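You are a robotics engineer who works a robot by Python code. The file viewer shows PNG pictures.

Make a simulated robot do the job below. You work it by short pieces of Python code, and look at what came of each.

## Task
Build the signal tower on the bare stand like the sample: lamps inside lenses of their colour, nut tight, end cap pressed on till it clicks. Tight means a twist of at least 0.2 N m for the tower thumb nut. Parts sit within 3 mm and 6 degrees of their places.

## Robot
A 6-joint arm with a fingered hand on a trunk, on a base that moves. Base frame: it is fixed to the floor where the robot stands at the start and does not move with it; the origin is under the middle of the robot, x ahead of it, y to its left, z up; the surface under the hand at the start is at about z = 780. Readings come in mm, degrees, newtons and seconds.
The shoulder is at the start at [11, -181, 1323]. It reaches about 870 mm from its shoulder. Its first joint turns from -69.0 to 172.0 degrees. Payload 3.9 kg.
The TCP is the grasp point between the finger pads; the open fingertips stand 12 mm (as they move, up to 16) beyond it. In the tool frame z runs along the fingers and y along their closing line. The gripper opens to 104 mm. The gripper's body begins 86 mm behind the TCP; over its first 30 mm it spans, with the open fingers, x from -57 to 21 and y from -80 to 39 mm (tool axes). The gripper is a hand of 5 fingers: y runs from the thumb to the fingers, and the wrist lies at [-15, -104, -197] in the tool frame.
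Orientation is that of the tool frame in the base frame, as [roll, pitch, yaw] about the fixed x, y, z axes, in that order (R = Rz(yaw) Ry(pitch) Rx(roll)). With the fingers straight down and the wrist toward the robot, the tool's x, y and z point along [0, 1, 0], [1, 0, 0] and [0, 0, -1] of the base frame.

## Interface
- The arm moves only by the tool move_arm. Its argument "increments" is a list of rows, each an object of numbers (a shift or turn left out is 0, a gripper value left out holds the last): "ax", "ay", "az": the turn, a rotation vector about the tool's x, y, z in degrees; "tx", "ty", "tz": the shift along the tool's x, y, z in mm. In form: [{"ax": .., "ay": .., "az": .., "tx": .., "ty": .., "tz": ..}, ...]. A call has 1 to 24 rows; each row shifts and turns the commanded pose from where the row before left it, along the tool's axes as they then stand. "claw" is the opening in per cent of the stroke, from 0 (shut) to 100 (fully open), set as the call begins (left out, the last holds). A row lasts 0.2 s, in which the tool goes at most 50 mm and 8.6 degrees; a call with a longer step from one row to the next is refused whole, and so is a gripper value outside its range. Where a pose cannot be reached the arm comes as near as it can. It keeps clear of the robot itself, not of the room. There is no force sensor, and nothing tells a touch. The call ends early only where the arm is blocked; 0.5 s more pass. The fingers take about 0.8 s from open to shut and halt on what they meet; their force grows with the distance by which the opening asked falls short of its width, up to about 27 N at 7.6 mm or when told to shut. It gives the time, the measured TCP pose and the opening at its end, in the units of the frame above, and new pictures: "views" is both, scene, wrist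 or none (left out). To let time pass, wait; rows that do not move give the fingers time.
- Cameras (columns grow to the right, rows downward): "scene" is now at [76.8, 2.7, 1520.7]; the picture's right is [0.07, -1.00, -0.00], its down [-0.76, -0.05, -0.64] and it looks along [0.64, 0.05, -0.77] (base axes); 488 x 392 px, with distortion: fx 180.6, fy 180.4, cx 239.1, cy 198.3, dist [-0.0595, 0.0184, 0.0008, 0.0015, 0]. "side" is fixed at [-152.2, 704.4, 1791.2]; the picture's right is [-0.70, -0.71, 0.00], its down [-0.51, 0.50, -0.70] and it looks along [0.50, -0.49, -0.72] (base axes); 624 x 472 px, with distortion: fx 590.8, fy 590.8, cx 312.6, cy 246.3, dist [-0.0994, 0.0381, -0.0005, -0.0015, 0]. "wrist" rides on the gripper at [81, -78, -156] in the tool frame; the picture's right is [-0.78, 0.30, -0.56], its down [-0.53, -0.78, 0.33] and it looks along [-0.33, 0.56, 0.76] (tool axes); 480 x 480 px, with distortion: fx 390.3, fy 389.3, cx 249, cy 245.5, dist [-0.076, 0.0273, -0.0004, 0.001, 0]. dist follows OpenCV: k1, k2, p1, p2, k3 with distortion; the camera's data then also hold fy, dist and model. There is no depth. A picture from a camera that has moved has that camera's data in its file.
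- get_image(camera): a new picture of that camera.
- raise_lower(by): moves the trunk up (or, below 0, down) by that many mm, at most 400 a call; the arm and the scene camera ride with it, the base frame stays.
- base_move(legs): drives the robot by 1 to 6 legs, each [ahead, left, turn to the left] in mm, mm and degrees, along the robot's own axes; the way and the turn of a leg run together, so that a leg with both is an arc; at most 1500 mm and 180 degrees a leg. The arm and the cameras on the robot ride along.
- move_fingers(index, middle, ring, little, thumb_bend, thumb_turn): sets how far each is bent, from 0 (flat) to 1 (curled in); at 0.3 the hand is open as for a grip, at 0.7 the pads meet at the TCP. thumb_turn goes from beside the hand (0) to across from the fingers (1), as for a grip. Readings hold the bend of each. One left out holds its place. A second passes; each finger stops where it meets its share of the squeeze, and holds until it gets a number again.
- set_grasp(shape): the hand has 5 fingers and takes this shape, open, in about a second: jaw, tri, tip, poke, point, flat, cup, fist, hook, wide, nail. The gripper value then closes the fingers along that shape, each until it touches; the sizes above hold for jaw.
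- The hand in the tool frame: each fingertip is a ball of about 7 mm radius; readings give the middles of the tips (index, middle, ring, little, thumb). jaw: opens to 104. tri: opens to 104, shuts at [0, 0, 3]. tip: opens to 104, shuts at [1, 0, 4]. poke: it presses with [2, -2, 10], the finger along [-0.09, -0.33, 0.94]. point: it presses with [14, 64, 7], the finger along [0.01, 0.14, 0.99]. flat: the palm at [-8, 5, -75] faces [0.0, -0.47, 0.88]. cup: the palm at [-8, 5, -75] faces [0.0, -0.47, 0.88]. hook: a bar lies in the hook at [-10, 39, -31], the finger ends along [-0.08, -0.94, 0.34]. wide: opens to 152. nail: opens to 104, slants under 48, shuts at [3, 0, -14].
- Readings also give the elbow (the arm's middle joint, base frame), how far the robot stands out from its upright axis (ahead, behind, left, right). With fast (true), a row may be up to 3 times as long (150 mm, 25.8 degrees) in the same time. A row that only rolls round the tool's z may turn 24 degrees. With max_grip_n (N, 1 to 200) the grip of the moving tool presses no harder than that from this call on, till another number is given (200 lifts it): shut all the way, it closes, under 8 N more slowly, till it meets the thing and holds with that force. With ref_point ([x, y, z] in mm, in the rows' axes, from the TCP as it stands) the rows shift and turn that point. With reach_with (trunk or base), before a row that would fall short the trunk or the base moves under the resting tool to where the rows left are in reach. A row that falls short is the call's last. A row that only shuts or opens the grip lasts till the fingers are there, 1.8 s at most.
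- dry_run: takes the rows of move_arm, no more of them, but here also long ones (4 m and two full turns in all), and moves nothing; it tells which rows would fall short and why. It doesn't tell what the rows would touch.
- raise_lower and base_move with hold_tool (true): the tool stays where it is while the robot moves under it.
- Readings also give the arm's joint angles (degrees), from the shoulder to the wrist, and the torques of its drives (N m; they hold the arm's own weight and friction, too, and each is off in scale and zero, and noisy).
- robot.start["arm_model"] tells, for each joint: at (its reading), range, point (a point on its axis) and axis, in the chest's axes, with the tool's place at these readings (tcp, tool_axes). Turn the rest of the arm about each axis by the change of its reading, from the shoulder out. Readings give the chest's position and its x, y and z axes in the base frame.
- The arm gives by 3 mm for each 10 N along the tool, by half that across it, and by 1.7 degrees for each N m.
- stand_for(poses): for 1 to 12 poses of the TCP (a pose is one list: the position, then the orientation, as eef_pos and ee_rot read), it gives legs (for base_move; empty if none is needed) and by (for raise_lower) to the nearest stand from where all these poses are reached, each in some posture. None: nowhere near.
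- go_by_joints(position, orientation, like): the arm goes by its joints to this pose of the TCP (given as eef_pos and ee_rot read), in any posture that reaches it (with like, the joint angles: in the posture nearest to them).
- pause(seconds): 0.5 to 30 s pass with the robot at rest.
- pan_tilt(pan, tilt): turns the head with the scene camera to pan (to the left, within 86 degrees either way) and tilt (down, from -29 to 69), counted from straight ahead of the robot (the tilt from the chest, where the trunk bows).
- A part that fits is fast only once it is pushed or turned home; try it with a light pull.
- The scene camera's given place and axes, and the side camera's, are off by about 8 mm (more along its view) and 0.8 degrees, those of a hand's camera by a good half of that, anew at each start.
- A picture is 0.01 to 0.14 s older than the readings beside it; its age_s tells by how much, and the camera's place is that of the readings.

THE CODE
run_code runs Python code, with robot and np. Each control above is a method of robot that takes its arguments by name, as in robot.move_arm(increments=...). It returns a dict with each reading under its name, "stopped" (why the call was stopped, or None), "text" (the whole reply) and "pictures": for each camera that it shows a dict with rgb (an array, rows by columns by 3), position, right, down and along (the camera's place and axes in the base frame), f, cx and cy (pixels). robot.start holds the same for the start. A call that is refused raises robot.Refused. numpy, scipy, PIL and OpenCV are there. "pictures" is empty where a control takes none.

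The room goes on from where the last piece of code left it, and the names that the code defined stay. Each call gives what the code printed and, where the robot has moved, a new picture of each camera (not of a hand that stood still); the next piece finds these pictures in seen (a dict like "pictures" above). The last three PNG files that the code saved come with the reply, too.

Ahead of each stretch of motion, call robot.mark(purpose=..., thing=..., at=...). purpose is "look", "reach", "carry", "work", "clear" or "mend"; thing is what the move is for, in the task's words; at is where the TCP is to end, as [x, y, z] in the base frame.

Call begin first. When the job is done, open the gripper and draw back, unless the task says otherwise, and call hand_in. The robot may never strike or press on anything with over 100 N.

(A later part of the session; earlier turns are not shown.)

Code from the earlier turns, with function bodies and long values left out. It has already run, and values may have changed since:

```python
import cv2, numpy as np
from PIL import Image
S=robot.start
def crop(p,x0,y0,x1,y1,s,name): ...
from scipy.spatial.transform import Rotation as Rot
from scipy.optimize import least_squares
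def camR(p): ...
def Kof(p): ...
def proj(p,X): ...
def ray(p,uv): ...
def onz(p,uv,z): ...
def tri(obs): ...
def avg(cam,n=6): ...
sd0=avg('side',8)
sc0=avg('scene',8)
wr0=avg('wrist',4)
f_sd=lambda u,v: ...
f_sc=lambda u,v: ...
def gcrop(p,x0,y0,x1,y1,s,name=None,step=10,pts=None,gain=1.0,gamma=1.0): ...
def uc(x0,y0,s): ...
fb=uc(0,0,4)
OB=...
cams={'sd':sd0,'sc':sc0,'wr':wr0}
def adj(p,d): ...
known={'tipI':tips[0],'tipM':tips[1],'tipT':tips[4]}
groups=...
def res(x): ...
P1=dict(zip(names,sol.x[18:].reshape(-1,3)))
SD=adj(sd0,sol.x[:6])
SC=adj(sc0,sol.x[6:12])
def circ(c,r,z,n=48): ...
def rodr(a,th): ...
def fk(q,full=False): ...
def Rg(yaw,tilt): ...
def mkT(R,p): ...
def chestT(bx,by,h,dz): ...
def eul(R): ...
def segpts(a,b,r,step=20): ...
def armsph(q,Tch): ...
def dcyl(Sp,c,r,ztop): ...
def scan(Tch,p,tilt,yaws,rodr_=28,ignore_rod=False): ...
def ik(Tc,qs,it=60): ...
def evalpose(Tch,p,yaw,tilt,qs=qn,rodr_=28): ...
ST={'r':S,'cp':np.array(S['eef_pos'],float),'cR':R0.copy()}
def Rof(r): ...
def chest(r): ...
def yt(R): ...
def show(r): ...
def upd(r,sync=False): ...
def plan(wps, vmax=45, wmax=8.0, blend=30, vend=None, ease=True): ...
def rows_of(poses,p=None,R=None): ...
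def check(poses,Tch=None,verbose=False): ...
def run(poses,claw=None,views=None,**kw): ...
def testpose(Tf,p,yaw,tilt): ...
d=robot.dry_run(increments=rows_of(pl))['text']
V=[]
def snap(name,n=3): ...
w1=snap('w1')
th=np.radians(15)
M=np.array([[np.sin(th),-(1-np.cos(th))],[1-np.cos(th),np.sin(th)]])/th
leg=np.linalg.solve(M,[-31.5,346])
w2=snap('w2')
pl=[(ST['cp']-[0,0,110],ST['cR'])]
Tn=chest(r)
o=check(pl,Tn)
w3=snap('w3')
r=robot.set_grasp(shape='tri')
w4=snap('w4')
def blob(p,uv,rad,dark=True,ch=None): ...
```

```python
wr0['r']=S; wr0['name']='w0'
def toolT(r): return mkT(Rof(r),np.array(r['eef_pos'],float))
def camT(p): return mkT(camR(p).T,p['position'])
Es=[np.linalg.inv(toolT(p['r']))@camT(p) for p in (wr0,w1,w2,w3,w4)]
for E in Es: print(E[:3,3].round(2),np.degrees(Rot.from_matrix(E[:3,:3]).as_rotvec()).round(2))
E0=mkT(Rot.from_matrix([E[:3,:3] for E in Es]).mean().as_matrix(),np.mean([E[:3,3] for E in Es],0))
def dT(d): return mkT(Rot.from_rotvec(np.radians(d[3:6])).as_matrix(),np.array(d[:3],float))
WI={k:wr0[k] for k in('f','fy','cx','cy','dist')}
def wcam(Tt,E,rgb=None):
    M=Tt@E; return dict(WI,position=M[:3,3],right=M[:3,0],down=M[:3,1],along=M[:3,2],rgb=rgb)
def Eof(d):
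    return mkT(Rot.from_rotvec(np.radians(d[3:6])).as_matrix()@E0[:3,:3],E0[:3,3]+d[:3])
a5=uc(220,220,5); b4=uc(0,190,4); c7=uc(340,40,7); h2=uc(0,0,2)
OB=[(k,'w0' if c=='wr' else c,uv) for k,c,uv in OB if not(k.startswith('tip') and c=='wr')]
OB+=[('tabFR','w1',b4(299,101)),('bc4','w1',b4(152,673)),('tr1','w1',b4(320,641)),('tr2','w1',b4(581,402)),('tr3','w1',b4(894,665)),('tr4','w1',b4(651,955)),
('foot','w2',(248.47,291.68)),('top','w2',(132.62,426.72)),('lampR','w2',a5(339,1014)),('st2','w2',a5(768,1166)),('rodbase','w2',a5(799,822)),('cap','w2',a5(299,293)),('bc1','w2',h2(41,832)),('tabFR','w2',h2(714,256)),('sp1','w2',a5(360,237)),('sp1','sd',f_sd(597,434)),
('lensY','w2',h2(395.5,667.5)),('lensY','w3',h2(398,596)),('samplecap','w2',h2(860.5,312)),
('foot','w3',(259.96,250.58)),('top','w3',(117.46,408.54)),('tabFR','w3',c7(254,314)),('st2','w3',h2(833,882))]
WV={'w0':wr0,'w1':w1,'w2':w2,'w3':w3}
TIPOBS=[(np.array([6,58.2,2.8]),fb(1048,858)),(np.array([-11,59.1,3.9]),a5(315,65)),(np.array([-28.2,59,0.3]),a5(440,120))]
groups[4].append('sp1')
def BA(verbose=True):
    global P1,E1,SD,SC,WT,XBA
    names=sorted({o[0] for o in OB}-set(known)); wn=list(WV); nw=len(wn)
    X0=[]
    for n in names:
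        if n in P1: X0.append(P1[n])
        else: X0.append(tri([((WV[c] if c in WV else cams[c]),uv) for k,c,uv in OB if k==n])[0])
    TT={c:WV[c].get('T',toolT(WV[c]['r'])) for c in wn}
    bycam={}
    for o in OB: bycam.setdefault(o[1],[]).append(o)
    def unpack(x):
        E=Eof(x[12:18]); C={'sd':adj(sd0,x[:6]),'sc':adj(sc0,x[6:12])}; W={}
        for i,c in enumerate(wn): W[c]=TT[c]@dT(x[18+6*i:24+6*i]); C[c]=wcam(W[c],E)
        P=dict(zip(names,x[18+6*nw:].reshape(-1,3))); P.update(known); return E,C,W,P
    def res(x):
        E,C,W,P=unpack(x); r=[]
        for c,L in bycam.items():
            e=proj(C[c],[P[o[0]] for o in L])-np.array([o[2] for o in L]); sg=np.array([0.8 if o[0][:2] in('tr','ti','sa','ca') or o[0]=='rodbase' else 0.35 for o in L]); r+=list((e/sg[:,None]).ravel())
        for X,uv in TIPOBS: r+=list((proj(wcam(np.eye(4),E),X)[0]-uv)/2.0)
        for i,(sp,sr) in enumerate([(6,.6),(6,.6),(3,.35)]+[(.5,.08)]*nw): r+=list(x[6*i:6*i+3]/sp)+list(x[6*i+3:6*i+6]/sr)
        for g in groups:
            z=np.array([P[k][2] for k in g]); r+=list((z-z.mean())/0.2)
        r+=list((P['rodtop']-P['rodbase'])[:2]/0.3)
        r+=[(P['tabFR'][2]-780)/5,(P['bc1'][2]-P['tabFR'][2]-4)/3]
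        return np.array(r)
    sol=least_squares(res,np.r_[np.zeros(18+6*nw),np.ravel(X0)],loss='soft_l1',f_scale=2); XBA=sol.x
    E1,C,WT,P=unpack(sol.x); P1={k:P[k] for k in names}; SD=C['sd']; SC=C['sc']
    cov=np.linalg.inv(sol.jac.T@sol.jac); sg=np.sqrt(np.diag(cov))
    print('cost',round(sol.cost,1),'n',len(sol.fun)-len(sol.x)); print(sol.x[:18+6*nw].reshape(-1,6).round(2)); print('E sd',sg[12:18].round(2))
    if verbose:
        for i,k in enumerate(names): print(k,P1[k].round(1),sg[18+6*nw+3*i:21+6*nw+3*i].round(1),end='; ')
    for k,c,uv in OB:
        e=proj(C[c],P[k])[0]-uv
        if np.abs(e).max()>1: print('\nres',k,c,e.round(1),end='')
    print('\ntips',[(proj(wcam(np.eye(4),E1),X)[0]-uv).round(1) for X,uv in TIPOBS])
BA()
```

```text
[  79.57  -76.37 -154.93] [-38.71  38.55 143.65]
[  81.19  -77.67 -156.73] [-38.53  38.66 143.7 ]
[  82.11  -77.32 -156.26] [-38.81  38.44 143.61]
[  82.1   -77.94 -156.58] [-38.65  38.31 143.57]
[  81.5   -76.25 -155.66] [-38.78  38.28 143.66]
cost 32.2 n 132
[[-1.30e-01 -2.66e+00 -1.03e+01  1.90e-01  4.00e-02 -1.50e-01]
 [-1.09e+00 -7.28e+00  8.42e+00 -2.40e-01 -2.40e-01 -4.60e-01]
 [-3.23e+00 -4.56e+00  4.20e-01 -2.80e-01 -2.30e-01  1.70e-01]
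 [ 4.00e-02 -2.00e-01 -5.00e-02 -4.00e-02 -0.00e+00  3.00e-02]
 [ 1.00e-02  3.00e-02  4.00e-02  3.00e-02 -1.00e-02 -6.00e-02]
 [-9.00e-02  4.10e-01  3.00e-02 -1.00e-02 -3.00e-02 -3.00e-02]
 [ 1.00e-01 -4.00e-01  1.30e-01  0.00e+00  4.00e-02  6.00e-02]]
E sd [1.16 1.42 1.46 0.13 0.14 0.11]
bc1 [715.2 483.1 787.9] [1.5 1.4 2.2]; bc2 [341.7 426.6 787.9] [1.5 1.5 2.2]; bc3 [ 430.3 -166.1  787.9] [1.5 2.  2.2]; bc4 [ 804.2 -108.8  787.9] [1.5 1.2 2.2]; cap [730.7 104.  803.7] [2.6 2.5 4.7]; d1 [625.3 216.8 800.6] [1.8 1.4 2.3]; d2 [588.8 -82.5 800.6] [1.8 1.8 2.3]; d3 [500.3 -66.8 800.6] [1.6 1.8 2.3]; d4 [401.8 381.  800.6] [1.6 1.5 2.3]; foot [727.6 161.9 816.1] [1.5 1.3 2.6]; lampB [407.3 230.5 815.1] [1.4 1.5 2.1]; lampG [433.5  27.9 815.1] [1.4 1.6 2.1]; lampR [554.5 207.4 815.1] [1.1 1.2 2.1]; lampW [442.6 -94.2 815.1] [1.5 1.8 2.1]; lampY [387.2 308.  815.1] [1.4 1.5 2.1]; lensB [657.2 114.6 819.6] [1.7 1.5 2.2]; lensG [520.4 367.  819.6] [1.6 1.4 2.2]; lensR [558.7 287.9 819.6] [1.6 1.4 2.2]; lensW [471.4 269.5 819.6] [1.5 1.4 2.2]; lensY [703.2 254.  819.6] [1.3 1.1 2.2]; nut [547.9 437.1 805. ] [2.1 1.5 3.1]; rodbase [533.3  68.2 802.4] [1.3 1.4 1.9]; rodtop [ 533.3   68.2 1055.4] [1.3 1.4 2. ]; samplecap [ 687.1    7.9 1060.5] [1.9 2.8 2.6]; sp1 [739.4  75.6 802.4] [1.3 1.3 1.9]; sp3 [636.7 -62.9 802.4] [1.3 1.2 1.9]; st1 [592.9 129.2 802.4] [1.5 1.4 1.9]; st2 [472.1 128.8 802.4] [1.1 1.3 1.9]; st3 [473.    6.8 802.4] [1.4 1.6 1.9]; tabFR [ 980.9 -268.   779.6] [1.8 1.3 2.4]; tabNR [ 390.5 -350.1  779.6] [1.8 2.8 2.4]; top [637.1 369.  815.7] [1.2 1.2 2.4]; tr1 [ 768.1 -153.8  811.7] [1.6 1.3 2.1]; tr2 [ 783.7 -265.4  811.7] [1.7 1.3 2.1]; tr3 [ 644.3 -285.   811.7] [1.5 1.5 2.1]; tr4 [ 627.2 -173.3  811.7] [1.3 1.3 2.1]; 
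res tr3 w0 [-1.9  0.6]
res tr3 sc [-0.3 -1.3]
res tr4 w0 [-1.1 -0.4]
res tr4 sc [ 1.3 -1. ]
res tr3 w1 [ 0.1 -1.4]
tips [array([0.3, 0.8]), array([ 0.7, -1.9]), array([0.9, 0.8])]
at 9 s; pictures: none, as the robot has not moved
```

```python
for p in (w3,w4,seen['wrist']): print(p['position'],p['right'],p['along'],p['age_s'])
for i in range(3):
    g=robot.get_image(camera='wrist'); p=g['pictures']['wrist']; print(p['position'],p['right'],p['along'],p['age_s'],g['taken'])
print(g['text'])
print(blob(w4,(260,250),7),blob(w4,(117.5,408.5),8),blob(w3,(117.5,408.5),8))
print(ST['r']['text'])
for p in (wr0,w1,w2,w3,w4):
    r=p['r']; Tk=chest(r)@fk(np.array(r['joint angles'])); Tc=camT(p)@np.linalg.inv(E0)
    print(p['name'],r['eef_pos'],Tc[:3,3].round(1),Tk[:3,3].round(1))
```

```text
[ 549.6  341.2 1203. ] [-0.4905 -0.862   0.1281] [ 0.4228 -0.3639 -0.83  ] 0.025
[ 551.6  341.2 1200.6] [-0.4919 -0.8609  0.1304] [ 0.4199 -0.3657 -0.8306] 0.024
[ 551.6  341.2 1200.6] [-0.4919 -0.8609  0.1304] [ 0.4199 -0.3657 -0.8306] 0.024
[ 551.6  341.2 1200.6] [-0.4919 -0.8609  0.1304] [ 0.4199 -0.3657 -0.8306] 0.024 
[ 551.6  341.2 1200.6] [-0.4919 -0.8609  0.1304] [ 0.4199 -0.3657 -0.8306] 0.024 
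[ 551.6  341.2 1200.6] [-0.4919 -0.8609  0.1304] [ 0.4199 -0.3657 -0.8306] 0.024 
taken
(array([260.15746341, 249.61242276]), np.float64(3.4340655241679636)) (array([117.36899395, 407.92017592]), np.float64(5.130150108420164)) (array([117.46304468, 408.53530061]), np.float64(5.064454884129902))
time_s: 8.8
eef_pos: [604.1, 285.9, 1024.9]
ee_rot: [180.0, -27.9, 42.9]
grip_width: 101.9
shape: tri
bend: [0.31, 0.3, 0.94, 0.92, 0.3, 0.97]
fingertips: [[9.0, 57.9, 3.4], [-9.2, 59.2, 4.1], [-25.1, -7.1, -52.8], [-35.2, -9.1, -55.1], [0.1, -58.7, 2.0]]
joint angles: [41.5, -11.8, 0.0, 100.1, -32.8, -96.1, 58.9]
joint torques: [14.44, -1.41, -0.23, 4.88, -0.75, 0.7, -0.03]
elbow: [239.0, 298.4, 973.8]
trunk travel left (down, up): [-315.0, 142.0]
robot x, y, heading: [-29.5, 345.2, 14.9]
stands out: [645.0, 288.0, 284.0, 303.0]
chest position: [-43.4, 341.5, 1212.1]
chest axes: [[0.9658, 0.2531, -0.0559], [-0.2534, 0.9674, 0.0016], [0.0545, 0.0126, 0.9984]]
head pan, tilt: [4.2, 49.8]
w0 [493.2, -254.3, 1065.7] [ 494.1 -256.  1064.7] [ 491.9 -254.6 1068.2]
w1 [598.3, -220.6, 1133.9] [ 598.2 -220.4 1134.6] [ 597.4 -220.1 1136.9]
w2 [603.4, 286.7, 1134.2] [ 603.5  287.1 1134.8] [ 601.6  289.  1136.6]
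w3 [603.4, 284.8, 1026.2] [ 603.1  285.9 1027. ] [ 602.   287.5 1029.8]
w4 [604.1, 285.9, 1024.9] [ 604.5  285.6 1024.5] [ 602.3  287.8 1028. ]
at 9 s; pictures: none, as the robot has not moved
```

```python
def hv(yaw):
    a=np.radians(yaw); return np.array([-np.sin(a),np.cos(a),0]),np.array([np.cos(a),np.sin(a),0])  # x_h, y
def dry(pl):
    t=robot.dry_run(increments=rows_of(pl[:24]))['text'] if len(pl)<=24 else robot.dry_run(increments=rows_of(pl[1::2]+pl[-1:]))['text']
    if not t.startswith('every'): print(t); raise RuntimeError('dry run')
def bestT(p):
    Ta=toolT(p['r']); Tb=camT(p)@np.linalg.inv(E0)
    return mkT(Rot.from_matrix([Ta[:3,:3],Tb[:3,:3]]).mean().as_matrix(),(Ta[:3,3]+Tb[:3,3])/2)
def snap(name,n=3):
    rs=[robot.get_image(camera='wrist') for i in range(n)]
    p=dict(rs[-1]['pictures']['wrist']); p['rgb']=np.mean([q['pictures']['wrist']['rgb'].astype(float) for q in rs],0).round().astype(np.uint8)
    p['name']=name; p['r']=ST['r']; p['cmd']=mkT(ST['cR'],ST['cp']); p['T']=bestT(p); V.append(p); return p
for p in V+[wr0]: p['T']=bestT(p)
def cam(p): return wcam(p['T'],E1,p['rgb'])
yaw=-57; xh,yh=hv(yaw)
tgt=np.r_[P1['foot'][:2],858]-3.4*xh
pl=plan([(tgt+[-10,10,40],Rg(yaw,28)),(tgt,Rg(yaw,28))]); check(pl); dry(pl)
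check([(tgt-[0,0,49],Rg(yaw,28))])
r=run(pl,claw=74); print(r['fingertips'])
w5=snap('w5'); c=cam(w5)
gcrop(w5,100,160,380,440,4,'a.png',step=20,pts=np.vstack([proj(c,circ(P1['foot'],27,812)),proj(c,circ(P1['foot'],4,816,12)),proj(c,circ(P1['foot'],27,788))]))
```

```text
rows 7 ikerr 0.0 margin/rod/tower/sample/armz [ 14.  60. 142.  34. 893.] qend [ 42.   8.   0.  60. -21. -63.  82.]
rows 1 ikerr 0.0 margin/rod/tower/sample/armz [ 31.  61. 110.  34. 884.] qend [ 42.   8.   0.  52. -24. -55.  86.]
t 10.8 stop None pos [725.3, 161.6, 853.4] ytr (-57.0, 28.2, -0.0) err [ 0.6  1.6 -4.6] w 75.1 q [42.2, 7.8, 0.0, 60.2, -21.6, -63.0, 81.8] ch [-43.5, 340.2, 1211.4]
[[8.7, 46.2, 4.2], [-8.9, 46.1, 4.0], [-25.2, -7.3, -55.2], [-36.3, -7.9, -62.6], [0.0, -46.2, 3.5]]
at 11 s; pictures: scene, wrist, side, a.png
```

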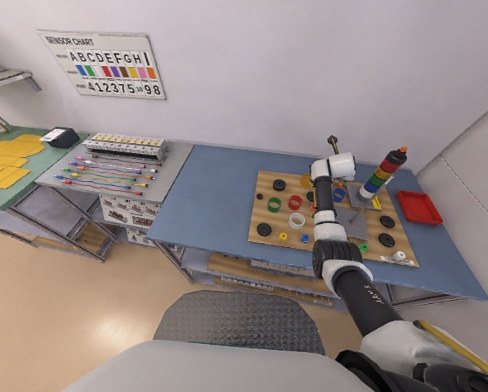

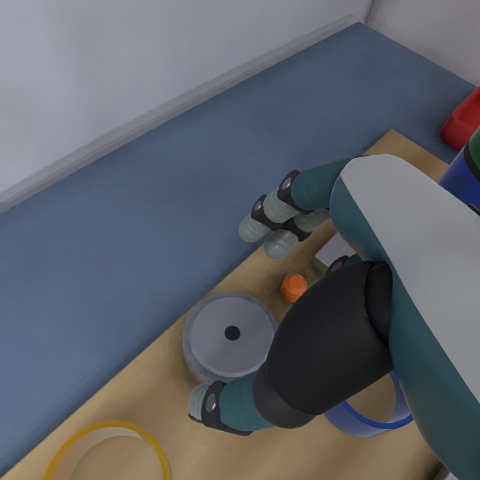

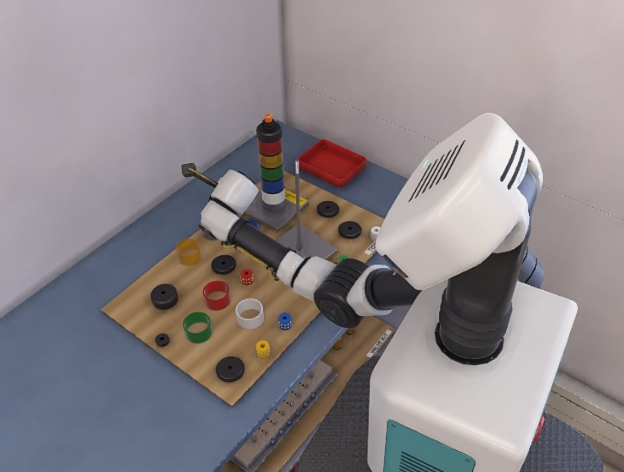

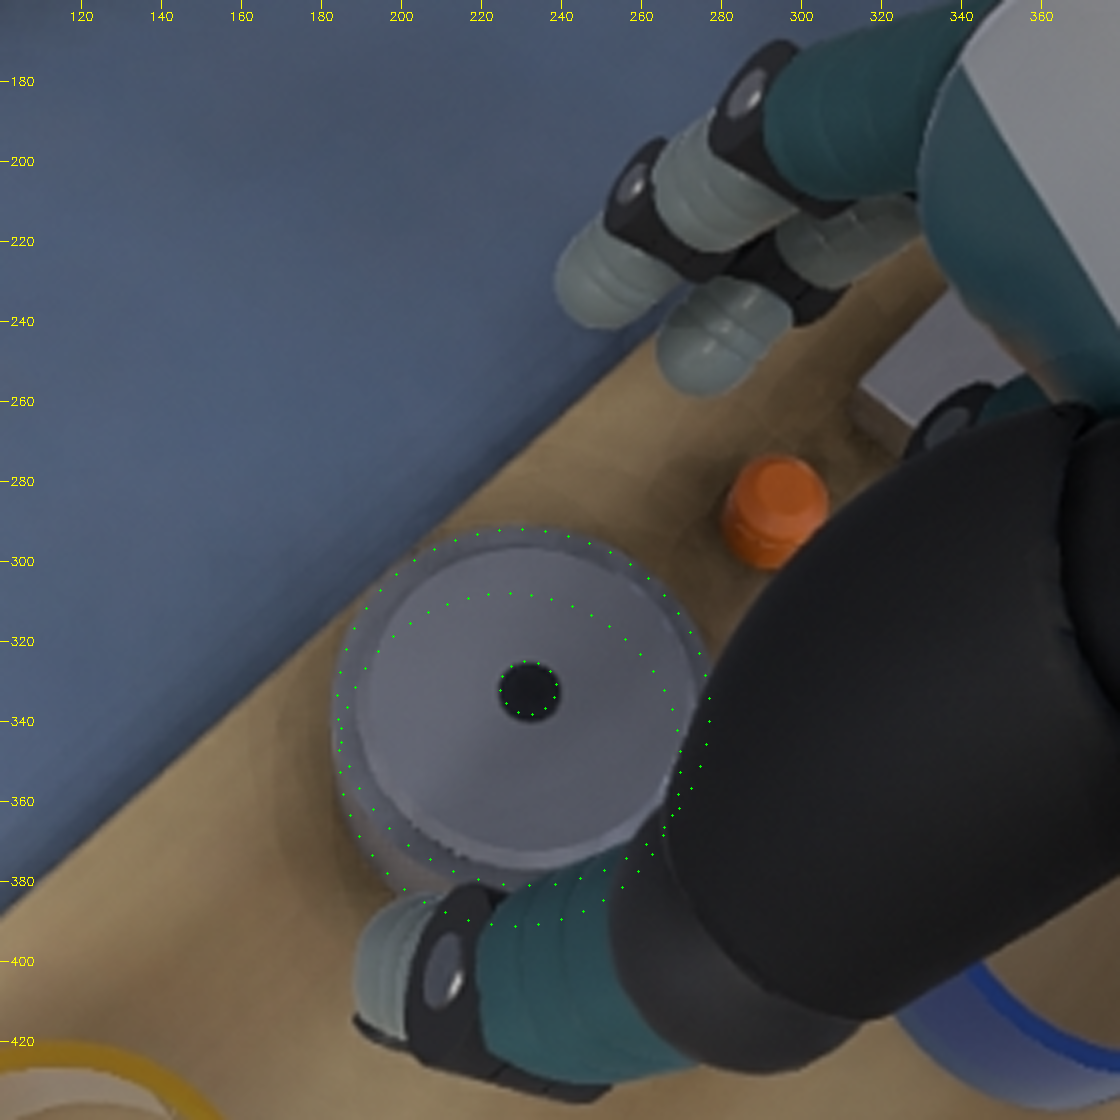

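```python
gcrop(w5,330,0,480,160,6,'b.png',step=20)
a4=uc(100,160,4)
hb=blob(w5,a4(530,692),12); print(hb)
def corner(p,uv,w=4):
    g=cv2.GaussianBlur(p['rgb'].astype(np.float32),(0,0),0.7); g=(g[...,0]-g[...,2]+0.5*g[...,1]).astype(np.float32)
    c=np.array([[uv]],np.float32); cv2.cornerSubPix(g,c,(w,w),(-1,-1),(3,40,0.01)); return c[0,0]
print(corner(w5,(358,22)),corner(w5,(392,129)))
WV['w5']=w5
OB+=[('foot','w5',tuple(hb[0])),('sp1','w5',a4(857,384)),('cap','w5',a4(780,487)),('tabFR','w5',tuple(corner(w5,(358,22)))),('bc4','w5',tuple(corner(w5,(392,129))))]
TIPOBS+=[(np.array([8.7,46.2,4.2]),a4(603,281)),(np.array([-8.9,46.1,4.0]),a4(704,349))]
BA()
```

```text
(array([232.07814831, 332.71697849]), np.float64(7.7054239875631705))
[358.04044  21.14114] [391.2709  128.44905]
cost 37.5 n 146
[[-8.200e-01 -2.950e+00 -1.083e+01  1.800e-01  0.000e+00 -1.300e-01]
 [-1.300e+00 -7.980e+00  8.580e+00 -2.500e-01 -2.600e-01 -4.300e-01]
 [-3.280e+00 -3.810e+00  1.010e+00 -2.700e-01 -2.700e-01  1.600e-01]
 [ 1.700e-01 -2.400e-01 -9.000e-02 -6.000e-02  1.000e-02  1.000e-02]
 [-7.000e-02  6.000e-02  7.000e-02  3.000e-02 -3.000e-02 -7.000e-02]
 [ 1.000e-02  2.000e-01  5.000e-02  0.000e+00 -2.000e-02 -5.000e-02]
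 [-5.000e-02 -2.800e-01  4.000e-02 -5.000e-02  3.000e-02  8.000e-02]
 [ 8.000e-02  1.600e-01  9.000e-02  5.000e-02 -0.000e+00  3.000e-02]]
E sd [0.91 1.27 1.44 0.1  0.11 0.09]
bc1 [715.3 482.8 787.8] [1.2 1.2 1.8]; bc2 [341.7 426.2 787.9] [1.4 1.4 1.8]; bc3 [ 430.7 -166.6  787.8] [1.4 1.8 1.8]; bc4 [ 804.8 -109.6  787.8] [1.  1.1 1.7]; cap [733.3 101.6 801.5] [1.4 2.1 3.7]; d1 [625.7 216.5 800.3] [1.7 1.4 2.2]; d2 [589.4 -83.1 800.3] [1.7 1.8 2.2]; d3 [500.8 -67.4 800.3] [1.6 1.8 2.2]; d4 [402.  380.6 800.3] [1.4 1.4 2.2]; foot [727.1 162.2 817.3] [1.  1.1 2.2]; lampB [407.6 230.1 814.8] [1.3 1.4 1.9]; lampG [433.9  27.3 814.8] [1.3 1.6 1.9]; lampR [554.9 207.  814.8] [1.  1.1 1.9]; lampW [443.1 -94.8 814.8] [1.4 1.8 1.9]; lampY [387.4 307.6 814.8] [1.3 1.4 1.9]; lensB [657.7 114.2 819.4] [1.6 1.4 2. ]; lensG [520.6 366.7 819.4] [1.5 1.3 2. ]; lensR [559.  287.6 819.4] [1.5 1.3 2. ]; lensW [471.6 269.2 819.3] [1.4 1.4 2. ]; lensY [703.5 253.7 819.4] [1.1 1.1 2. ]; nut [548.  436.9 804.8] [2.  1.4 2.9]; rodbase [533.8  67.6 801.8] [1.2 1.4 1.7]; rodtop [ 533.8   67.6 1055. ] [1.2 1.4 1.9]; samplecap [ 688.     7.3 1060. ] [1.9 2.8 2.6]; sp1 [740.2  75.7 801.8] [0.9 1.1 1.7]; sp3 [637.7 -63.8 801.8] [1.1 1.2 1.7]; st1 [593.6 128.6 801.8] [1.4 1.4 1.8]; st2 [472.4 128.1 801.8] [1.  1.2 1.7]; st3 [473.6   6.1 801.8] [1.3 1.6 1.8]; tabFR [ 981.8 -268.6  779.5] [1.3 1.3 2. ]; tabNR [ 391.1 -350.6  779.5] [1.7 2.6 2. ]; top [637.4 368.7 815.5] [1.1 1.1 2.3]; tr1 [ 768.8 -154.5  811.5] [1.5 1.3 2. ]; tr2 [ 784.5 -266.1  811.5] [1.6 1.3 2. ]; tr3 [ 645.1 -285.7  811.5] [1.4 1.5 2. ]; tr4 [ 628.  -174.   811.5] [1.2 1.2 2. ]; 
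res tr3 w0 [-1.9  0.7]
res tr3 sc [-0.3 -1.3]
res tr4 w0 [-1.2 -0.4]
res tr4 sc [ 1.3 -1. ]
res tr3 w1 [ 0.1 -1.4]
tips [array([0.4, 1.3]), array([ 0.9, -1.4]), array([1.1, 1.3]), array([ 0.5, -0.3]), array([-0.6, -0.3])]
at 11 s; pictures: b.png
```

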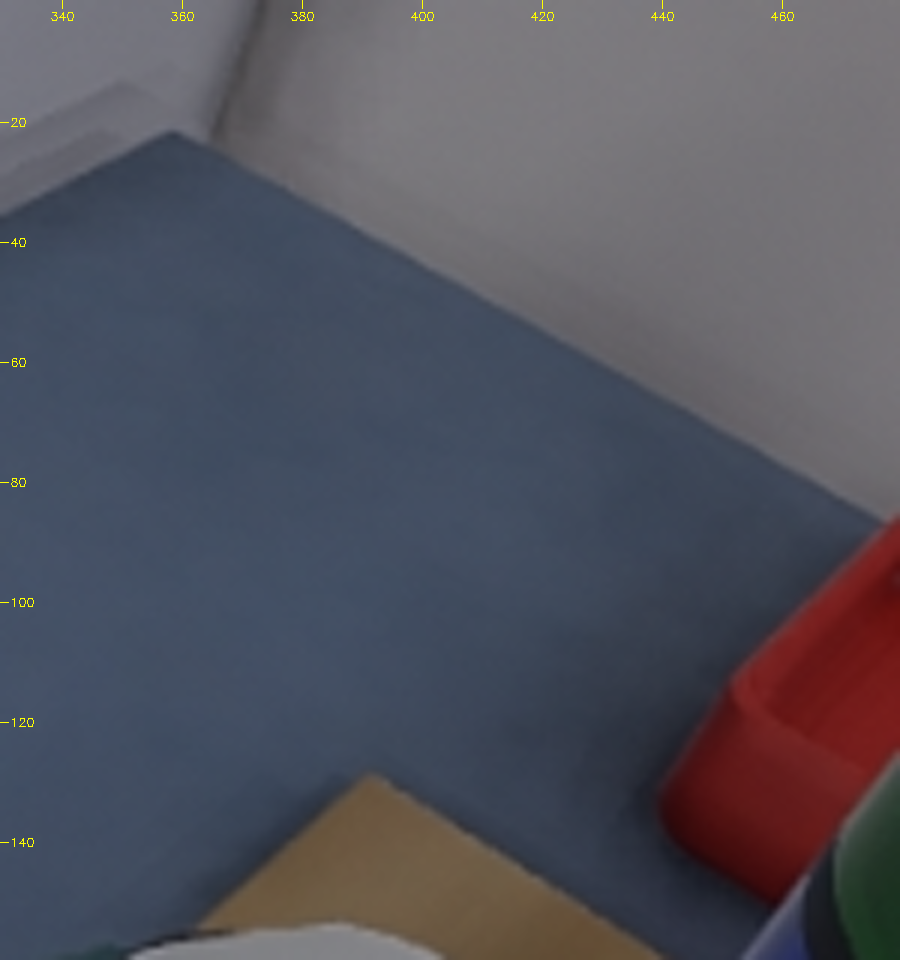

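```python
ZB=788.0
def sync(p=None):
    T=(p['T'] if p is not None else toolT(ST['r'])); ST['cp']=T[:3,3].copy()
    if np.degrees(Rot.from_matrix(T[:3,:3]@ST['cR'].T).magnitude())>0.6: ST['cR']=T[:3,:3].copy(); print('resync R')
def grip(claw,f=None,n=1):
    kw={} if f is None else {'max_grip_n':f}
    r=robot.move_arm(increments=[dict(tx=0)]*n,claw=claw,**kw); upd(r); print(r['bend'],r['fingertips']); return r
sync(w5); print(ST['cp'])
tgt=np.r_[P1['foot'][:2],807.5]-1.8*xh+0.4*yh
pl=plan([(tgt,Rg(yaw,28))],vmax=20); run(pl)
w6=snap('w6')
r=grip(0,8)
w7=snap('w7')
Image.fromarray(np.hstack([gcrop(w,140,190,340,420,3,step=20) for w in (w6,w7)])).save('a.png')
for w in (w6,w7):
    hb=blob(w,proj(cam(w),P1['foot'])[0],14); print(hb,onz(cam(w),hb[0],816.5),w['T'][:3,3])
```

```text
[725.22337512 161.47130664 853.43707339]
t 12.6 stop None pos [727.4, 158.2, 812.0] ytr (-57.0, 28.2, -0.0) err [ 1.6 -2.7  4.5] w 75.1 q [41.7, 7.6, 0.0, 52.7, -23.7, -55.6, 85.6] ch [-43.5, 340.2, 1211.4]
t 14.1 stop None pos [727.3, 158.1, 812.1] ytr (-57.0, 28.2, -0.0) err [ 1.5 -2.8  4.6] w 50.2 q [41.7, 7.6, 0.0, 52.7, -23.6, -55.6, 85.6] ch [-43.5, 340.2, 1211.4]
[0.52, 0.52, 0.96, 0.97, 0.49, 1.0] [[9.3, 30.6, 4.1], [-8.3, 29.7, 4.8], [-24.9, -7.2, -56.1], [-36.2, -8.2, -62.8], [0.5, -35.8, 3.0]]
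(array([239.39074128, 305.14937006]), np.float64(9.141585628936328)) [728.01306051 161.20564904 816.5       ] [727.47799534 159.16046472 811.5421724 ]
(array([237.92814558, 307.34231213]), np.float64(9.168979671982454)) [727.47134792 162.38512197 816.5       ] [727.37198541 159.1049934  811.64264575]
at 14 s; pictures: scene, wrist, side, a.png
```

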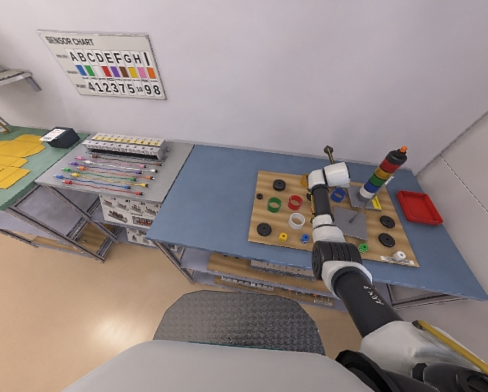

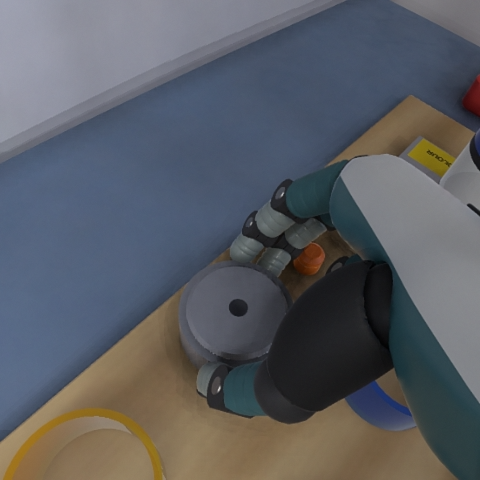

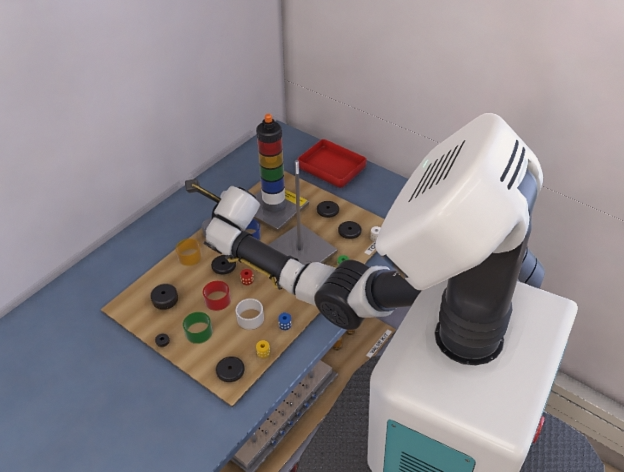

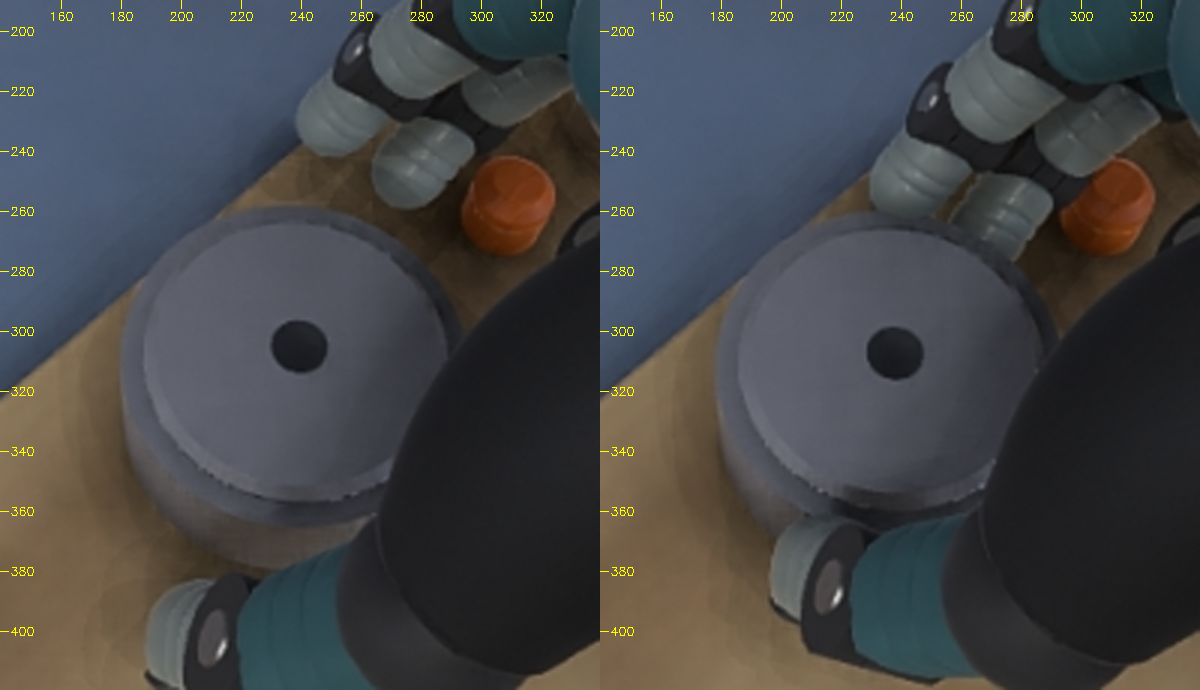

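```python
ROD=P1['rodtop'][:2].copy(); ZR=1055.0
# the rows continue from the commanded pose, which my re-sync had shifted: take half of the difference back
ST['cp']=np.array([726.3,159.8,810.8])
YP=30; XH,YH=hv(YP); RP=Rg(YP,28)
pre=np.r_[ROD,ZR+24+14]-32*XH+42*YH
p0=ST['cp']
wps=[(p0+[0,0,60],Rg(-57,28),30),([690,200,1010],Rg(-45,28)),([640,170,1105],Rg(0,28)),(pre,RP,35)]
pl=plan(wps); o=check(pl,verbose=True); dry(pl)
c=wcam(mkT(RP,pre),E1); print(proj(c,[[*ROD,ZR],[*ROD,1000],[*ROD,802]]))
c=wcam(mkT(RP,np.r_[ROD,ZR+30]-2*XH),E1); print(proj(c,[[*ROD,z] for z in(ZR,1000,950,900,850,802)]+[P1[k] for k in('st1','st2','st3','samplecap')]).round())
```

```text
[726. 160. 827.] (-57.0, 28.0, -0.0) [ 42.   8.   0.  54. -23. -58.  84.] [  0.  31.  62. 123.  34. 900.]
[726. 160. 857.] (-56.82, 28.0, 0.0) [ 43.   8.   0.  59. -21. -63.  82.] [  0.  31.  61. 143.  34. 902.]
[721. 165. 888.] (-55.39, 28.0, -0.0) [ 43.   8.   0.  65. -19. -68.  78.] [  0.  31.  60. 164.  38. 904.]
[711. 177. 929.] (-51.95, 28.0, -0.0) [ 43.   8.   0.  73. -17. -75.  72.] [  0.  31.  69. 186.  48. 907.]
[700. 189. 970.] (-48.41, 28.0, 0.0) [ 45.   8.   0.  80. -14. -81.  67.] [  0.  31.  90. 213.  59. 915.]
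[ 689.  197. 1010.] (-43.11, 28.0, 0.0) [ 47.   8.   0.  86. -10. -87.  61.] [  0.  28.  98. 241.  67. 926.]
[ 679.  194. 1031.] (-35.28, 28.0, -0.0) [ 47.  12.   0.  90.  -1. -90.  54.] [  0.  25.  93. 233.  64. 932.]
[ 670.  188. 1047.] (-27.45, 28.0, 0.0) [ 48.  16.   0.  93.   9. -93.  49.] [  0.  22.  91. 227.  61. 940.]
[ 662.  183. 1064.] (-19.62, 28.0, -0.0) [ 49.  21.   0.  95.  19. -95.  45.] [  0.  20.  96. 226.  62. 951.]
[ 653.  178. 1080.] (-11.79, 28.0, -0.0) [ 50.  25.   0.  95.  29. -96.  40.] [  0.  19.  99. 231.  68. 966.]
[ 644.  172. 1096.] (-3.96, 28.0, 0.0) [ 52.  29.   0.  95.  39. -98.  36.] [  0.  17. 101. 240.  77. 982.]
[ 633.  155. 1103.] (3.87, 28.0, -0.0) [ 52.  35.   0.  93.  50. -98.  30.] [  0.  17.  96. 256.  74. 996.]
[ 619.  127. 1100.] (11.7, 28.0, 0.0) [ 52.  41.   0.  90.  62. -97.  23.] [   0.   18.   63.  279.   57. 1008.]
[ 605.   99. 1097.] (19.53, 28.0, -0.0) [ 52.  47.   0.  86.  71. -98.  14.] [   0.   17.   37.  287.   41. 1022.]
[ 592.   73. 1094.] (26.68, 28.0, 0.0) [  53.   49.    0.   80.   78. -101.    5.] [   0.   14.   31.  284.   30. 1034.]
[ 586.   61. 1093.] (30.0, 28.0, 0.0) [  55.   50.    0.   77.   80. -103.    0.] [   0.   12.   36.  283.   27. 1040.]
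rows 16 ikerr 0.0 margin/rod/tower/sample/armz [ 12.  31. 123.  27. 900.] qend [  55.   50.    0.   77.   80. -103.    0.]
[[150.67814505 387.47536567]
 [157.69853995 407.6511847 ]
 [170.00006298 442.64338633]]
[[232. 329.]
 [224. 359.]
 [219. 378.]
 [215. 392.]
 [212. 403.]
 [210. 412.]
 [215. 338.]
 [131. 407.]
 [204. 502.]
 [461. 251.]]
at 14 s; pictures: scene, wrist, side
```

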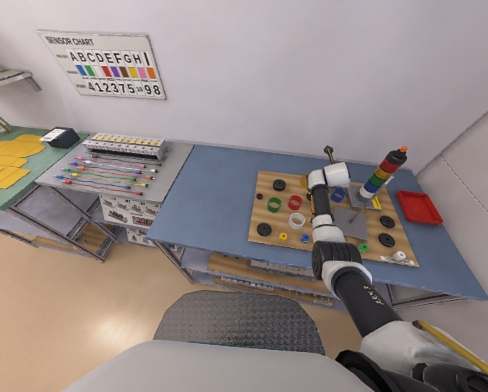

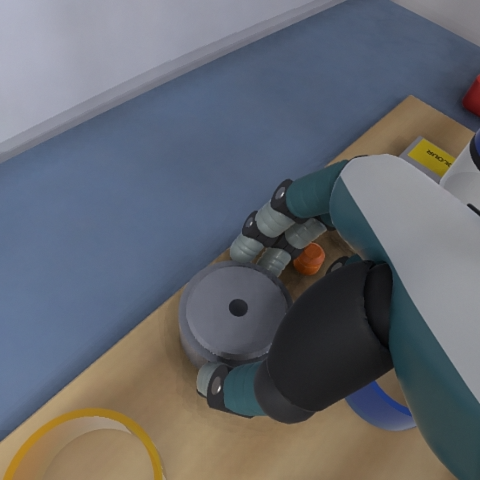

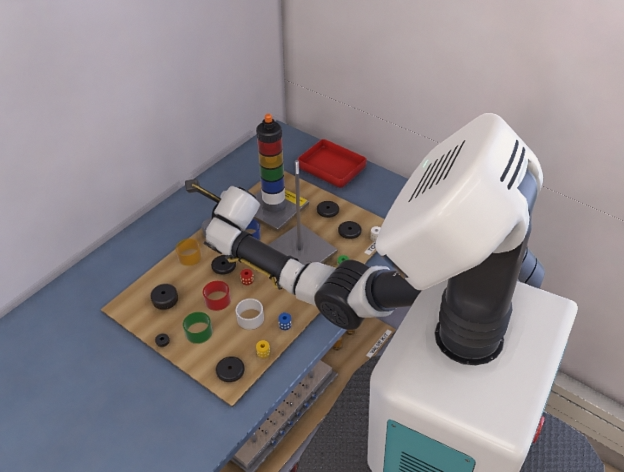

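```python
robot.mark(purpose='carry',thing='grey foot onto the rod of the bare stand',at=[float(ROD[0]),float(ROD[1]),825])
run(plan([(p0+[0,0,45],Rg(-57,28),25)]))
w8=snap('w8',1); hb=blob(w8,(238,307),14); print(hb)
assert np.linalg.norm(hb[0]-[237.9,307.3])<4
pl=plan([(p0+[-3,3,85],Rg(-56,28))]+wps[1:]); check(pl); dry(pl); run(pl)
w9=snap('w9'); sd9=avg('side',4); c=cam(w9)
print(blob(w9,(238,307),14))
gcrop(w9,90,230,330,480,5,'a.png',step=20,pts=np.vstack([proj(c,circ(ROD,3.5,z,8)) for z in (ZR,802)]+[proj(c,[P1[k] for k in('st1','st2','st3')])]))
gcrop(sd9,250,90,370,210,8,'b.png',step=20)
```

```text
t 15.2 stop None pos [725.9, 160.1, 857.9] ytr (-56.95, 28.1, -0.09) err [-0.4  0.3  2.1] w 48.0 q [42.2, 7.8, 0.0, 60.9, -21.4, -63.7, 81.5] ch [-43.4, 340.2, 1211.4]
(array([238.13100486, 307.28138847]), np.float64(9.156676491956016))
rows 15 ikerr 0.0 margin/rod/tower/sample/armz [ 12.  31. 153.  27. 904.] qend [  55.   50.    0.   77.   80. -103.    0.]
t 18.9 stop None pos [588.7, 59.6, 1092.3] ytr (30.15, 27.9, -0.09) err [ 2.6 -1.3 -0.7] w 47.8 q [54.4, 50.2, 0.0, 78.4, 79.6, -102.8, 1.2] ch [-41.9, 338.3, 1211.9]
(array([237.70016226, 306.49742009]), np.float64(9.040980377680983))
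at 19 s; pictures: scene, wrist, side, a.png, b.png
```

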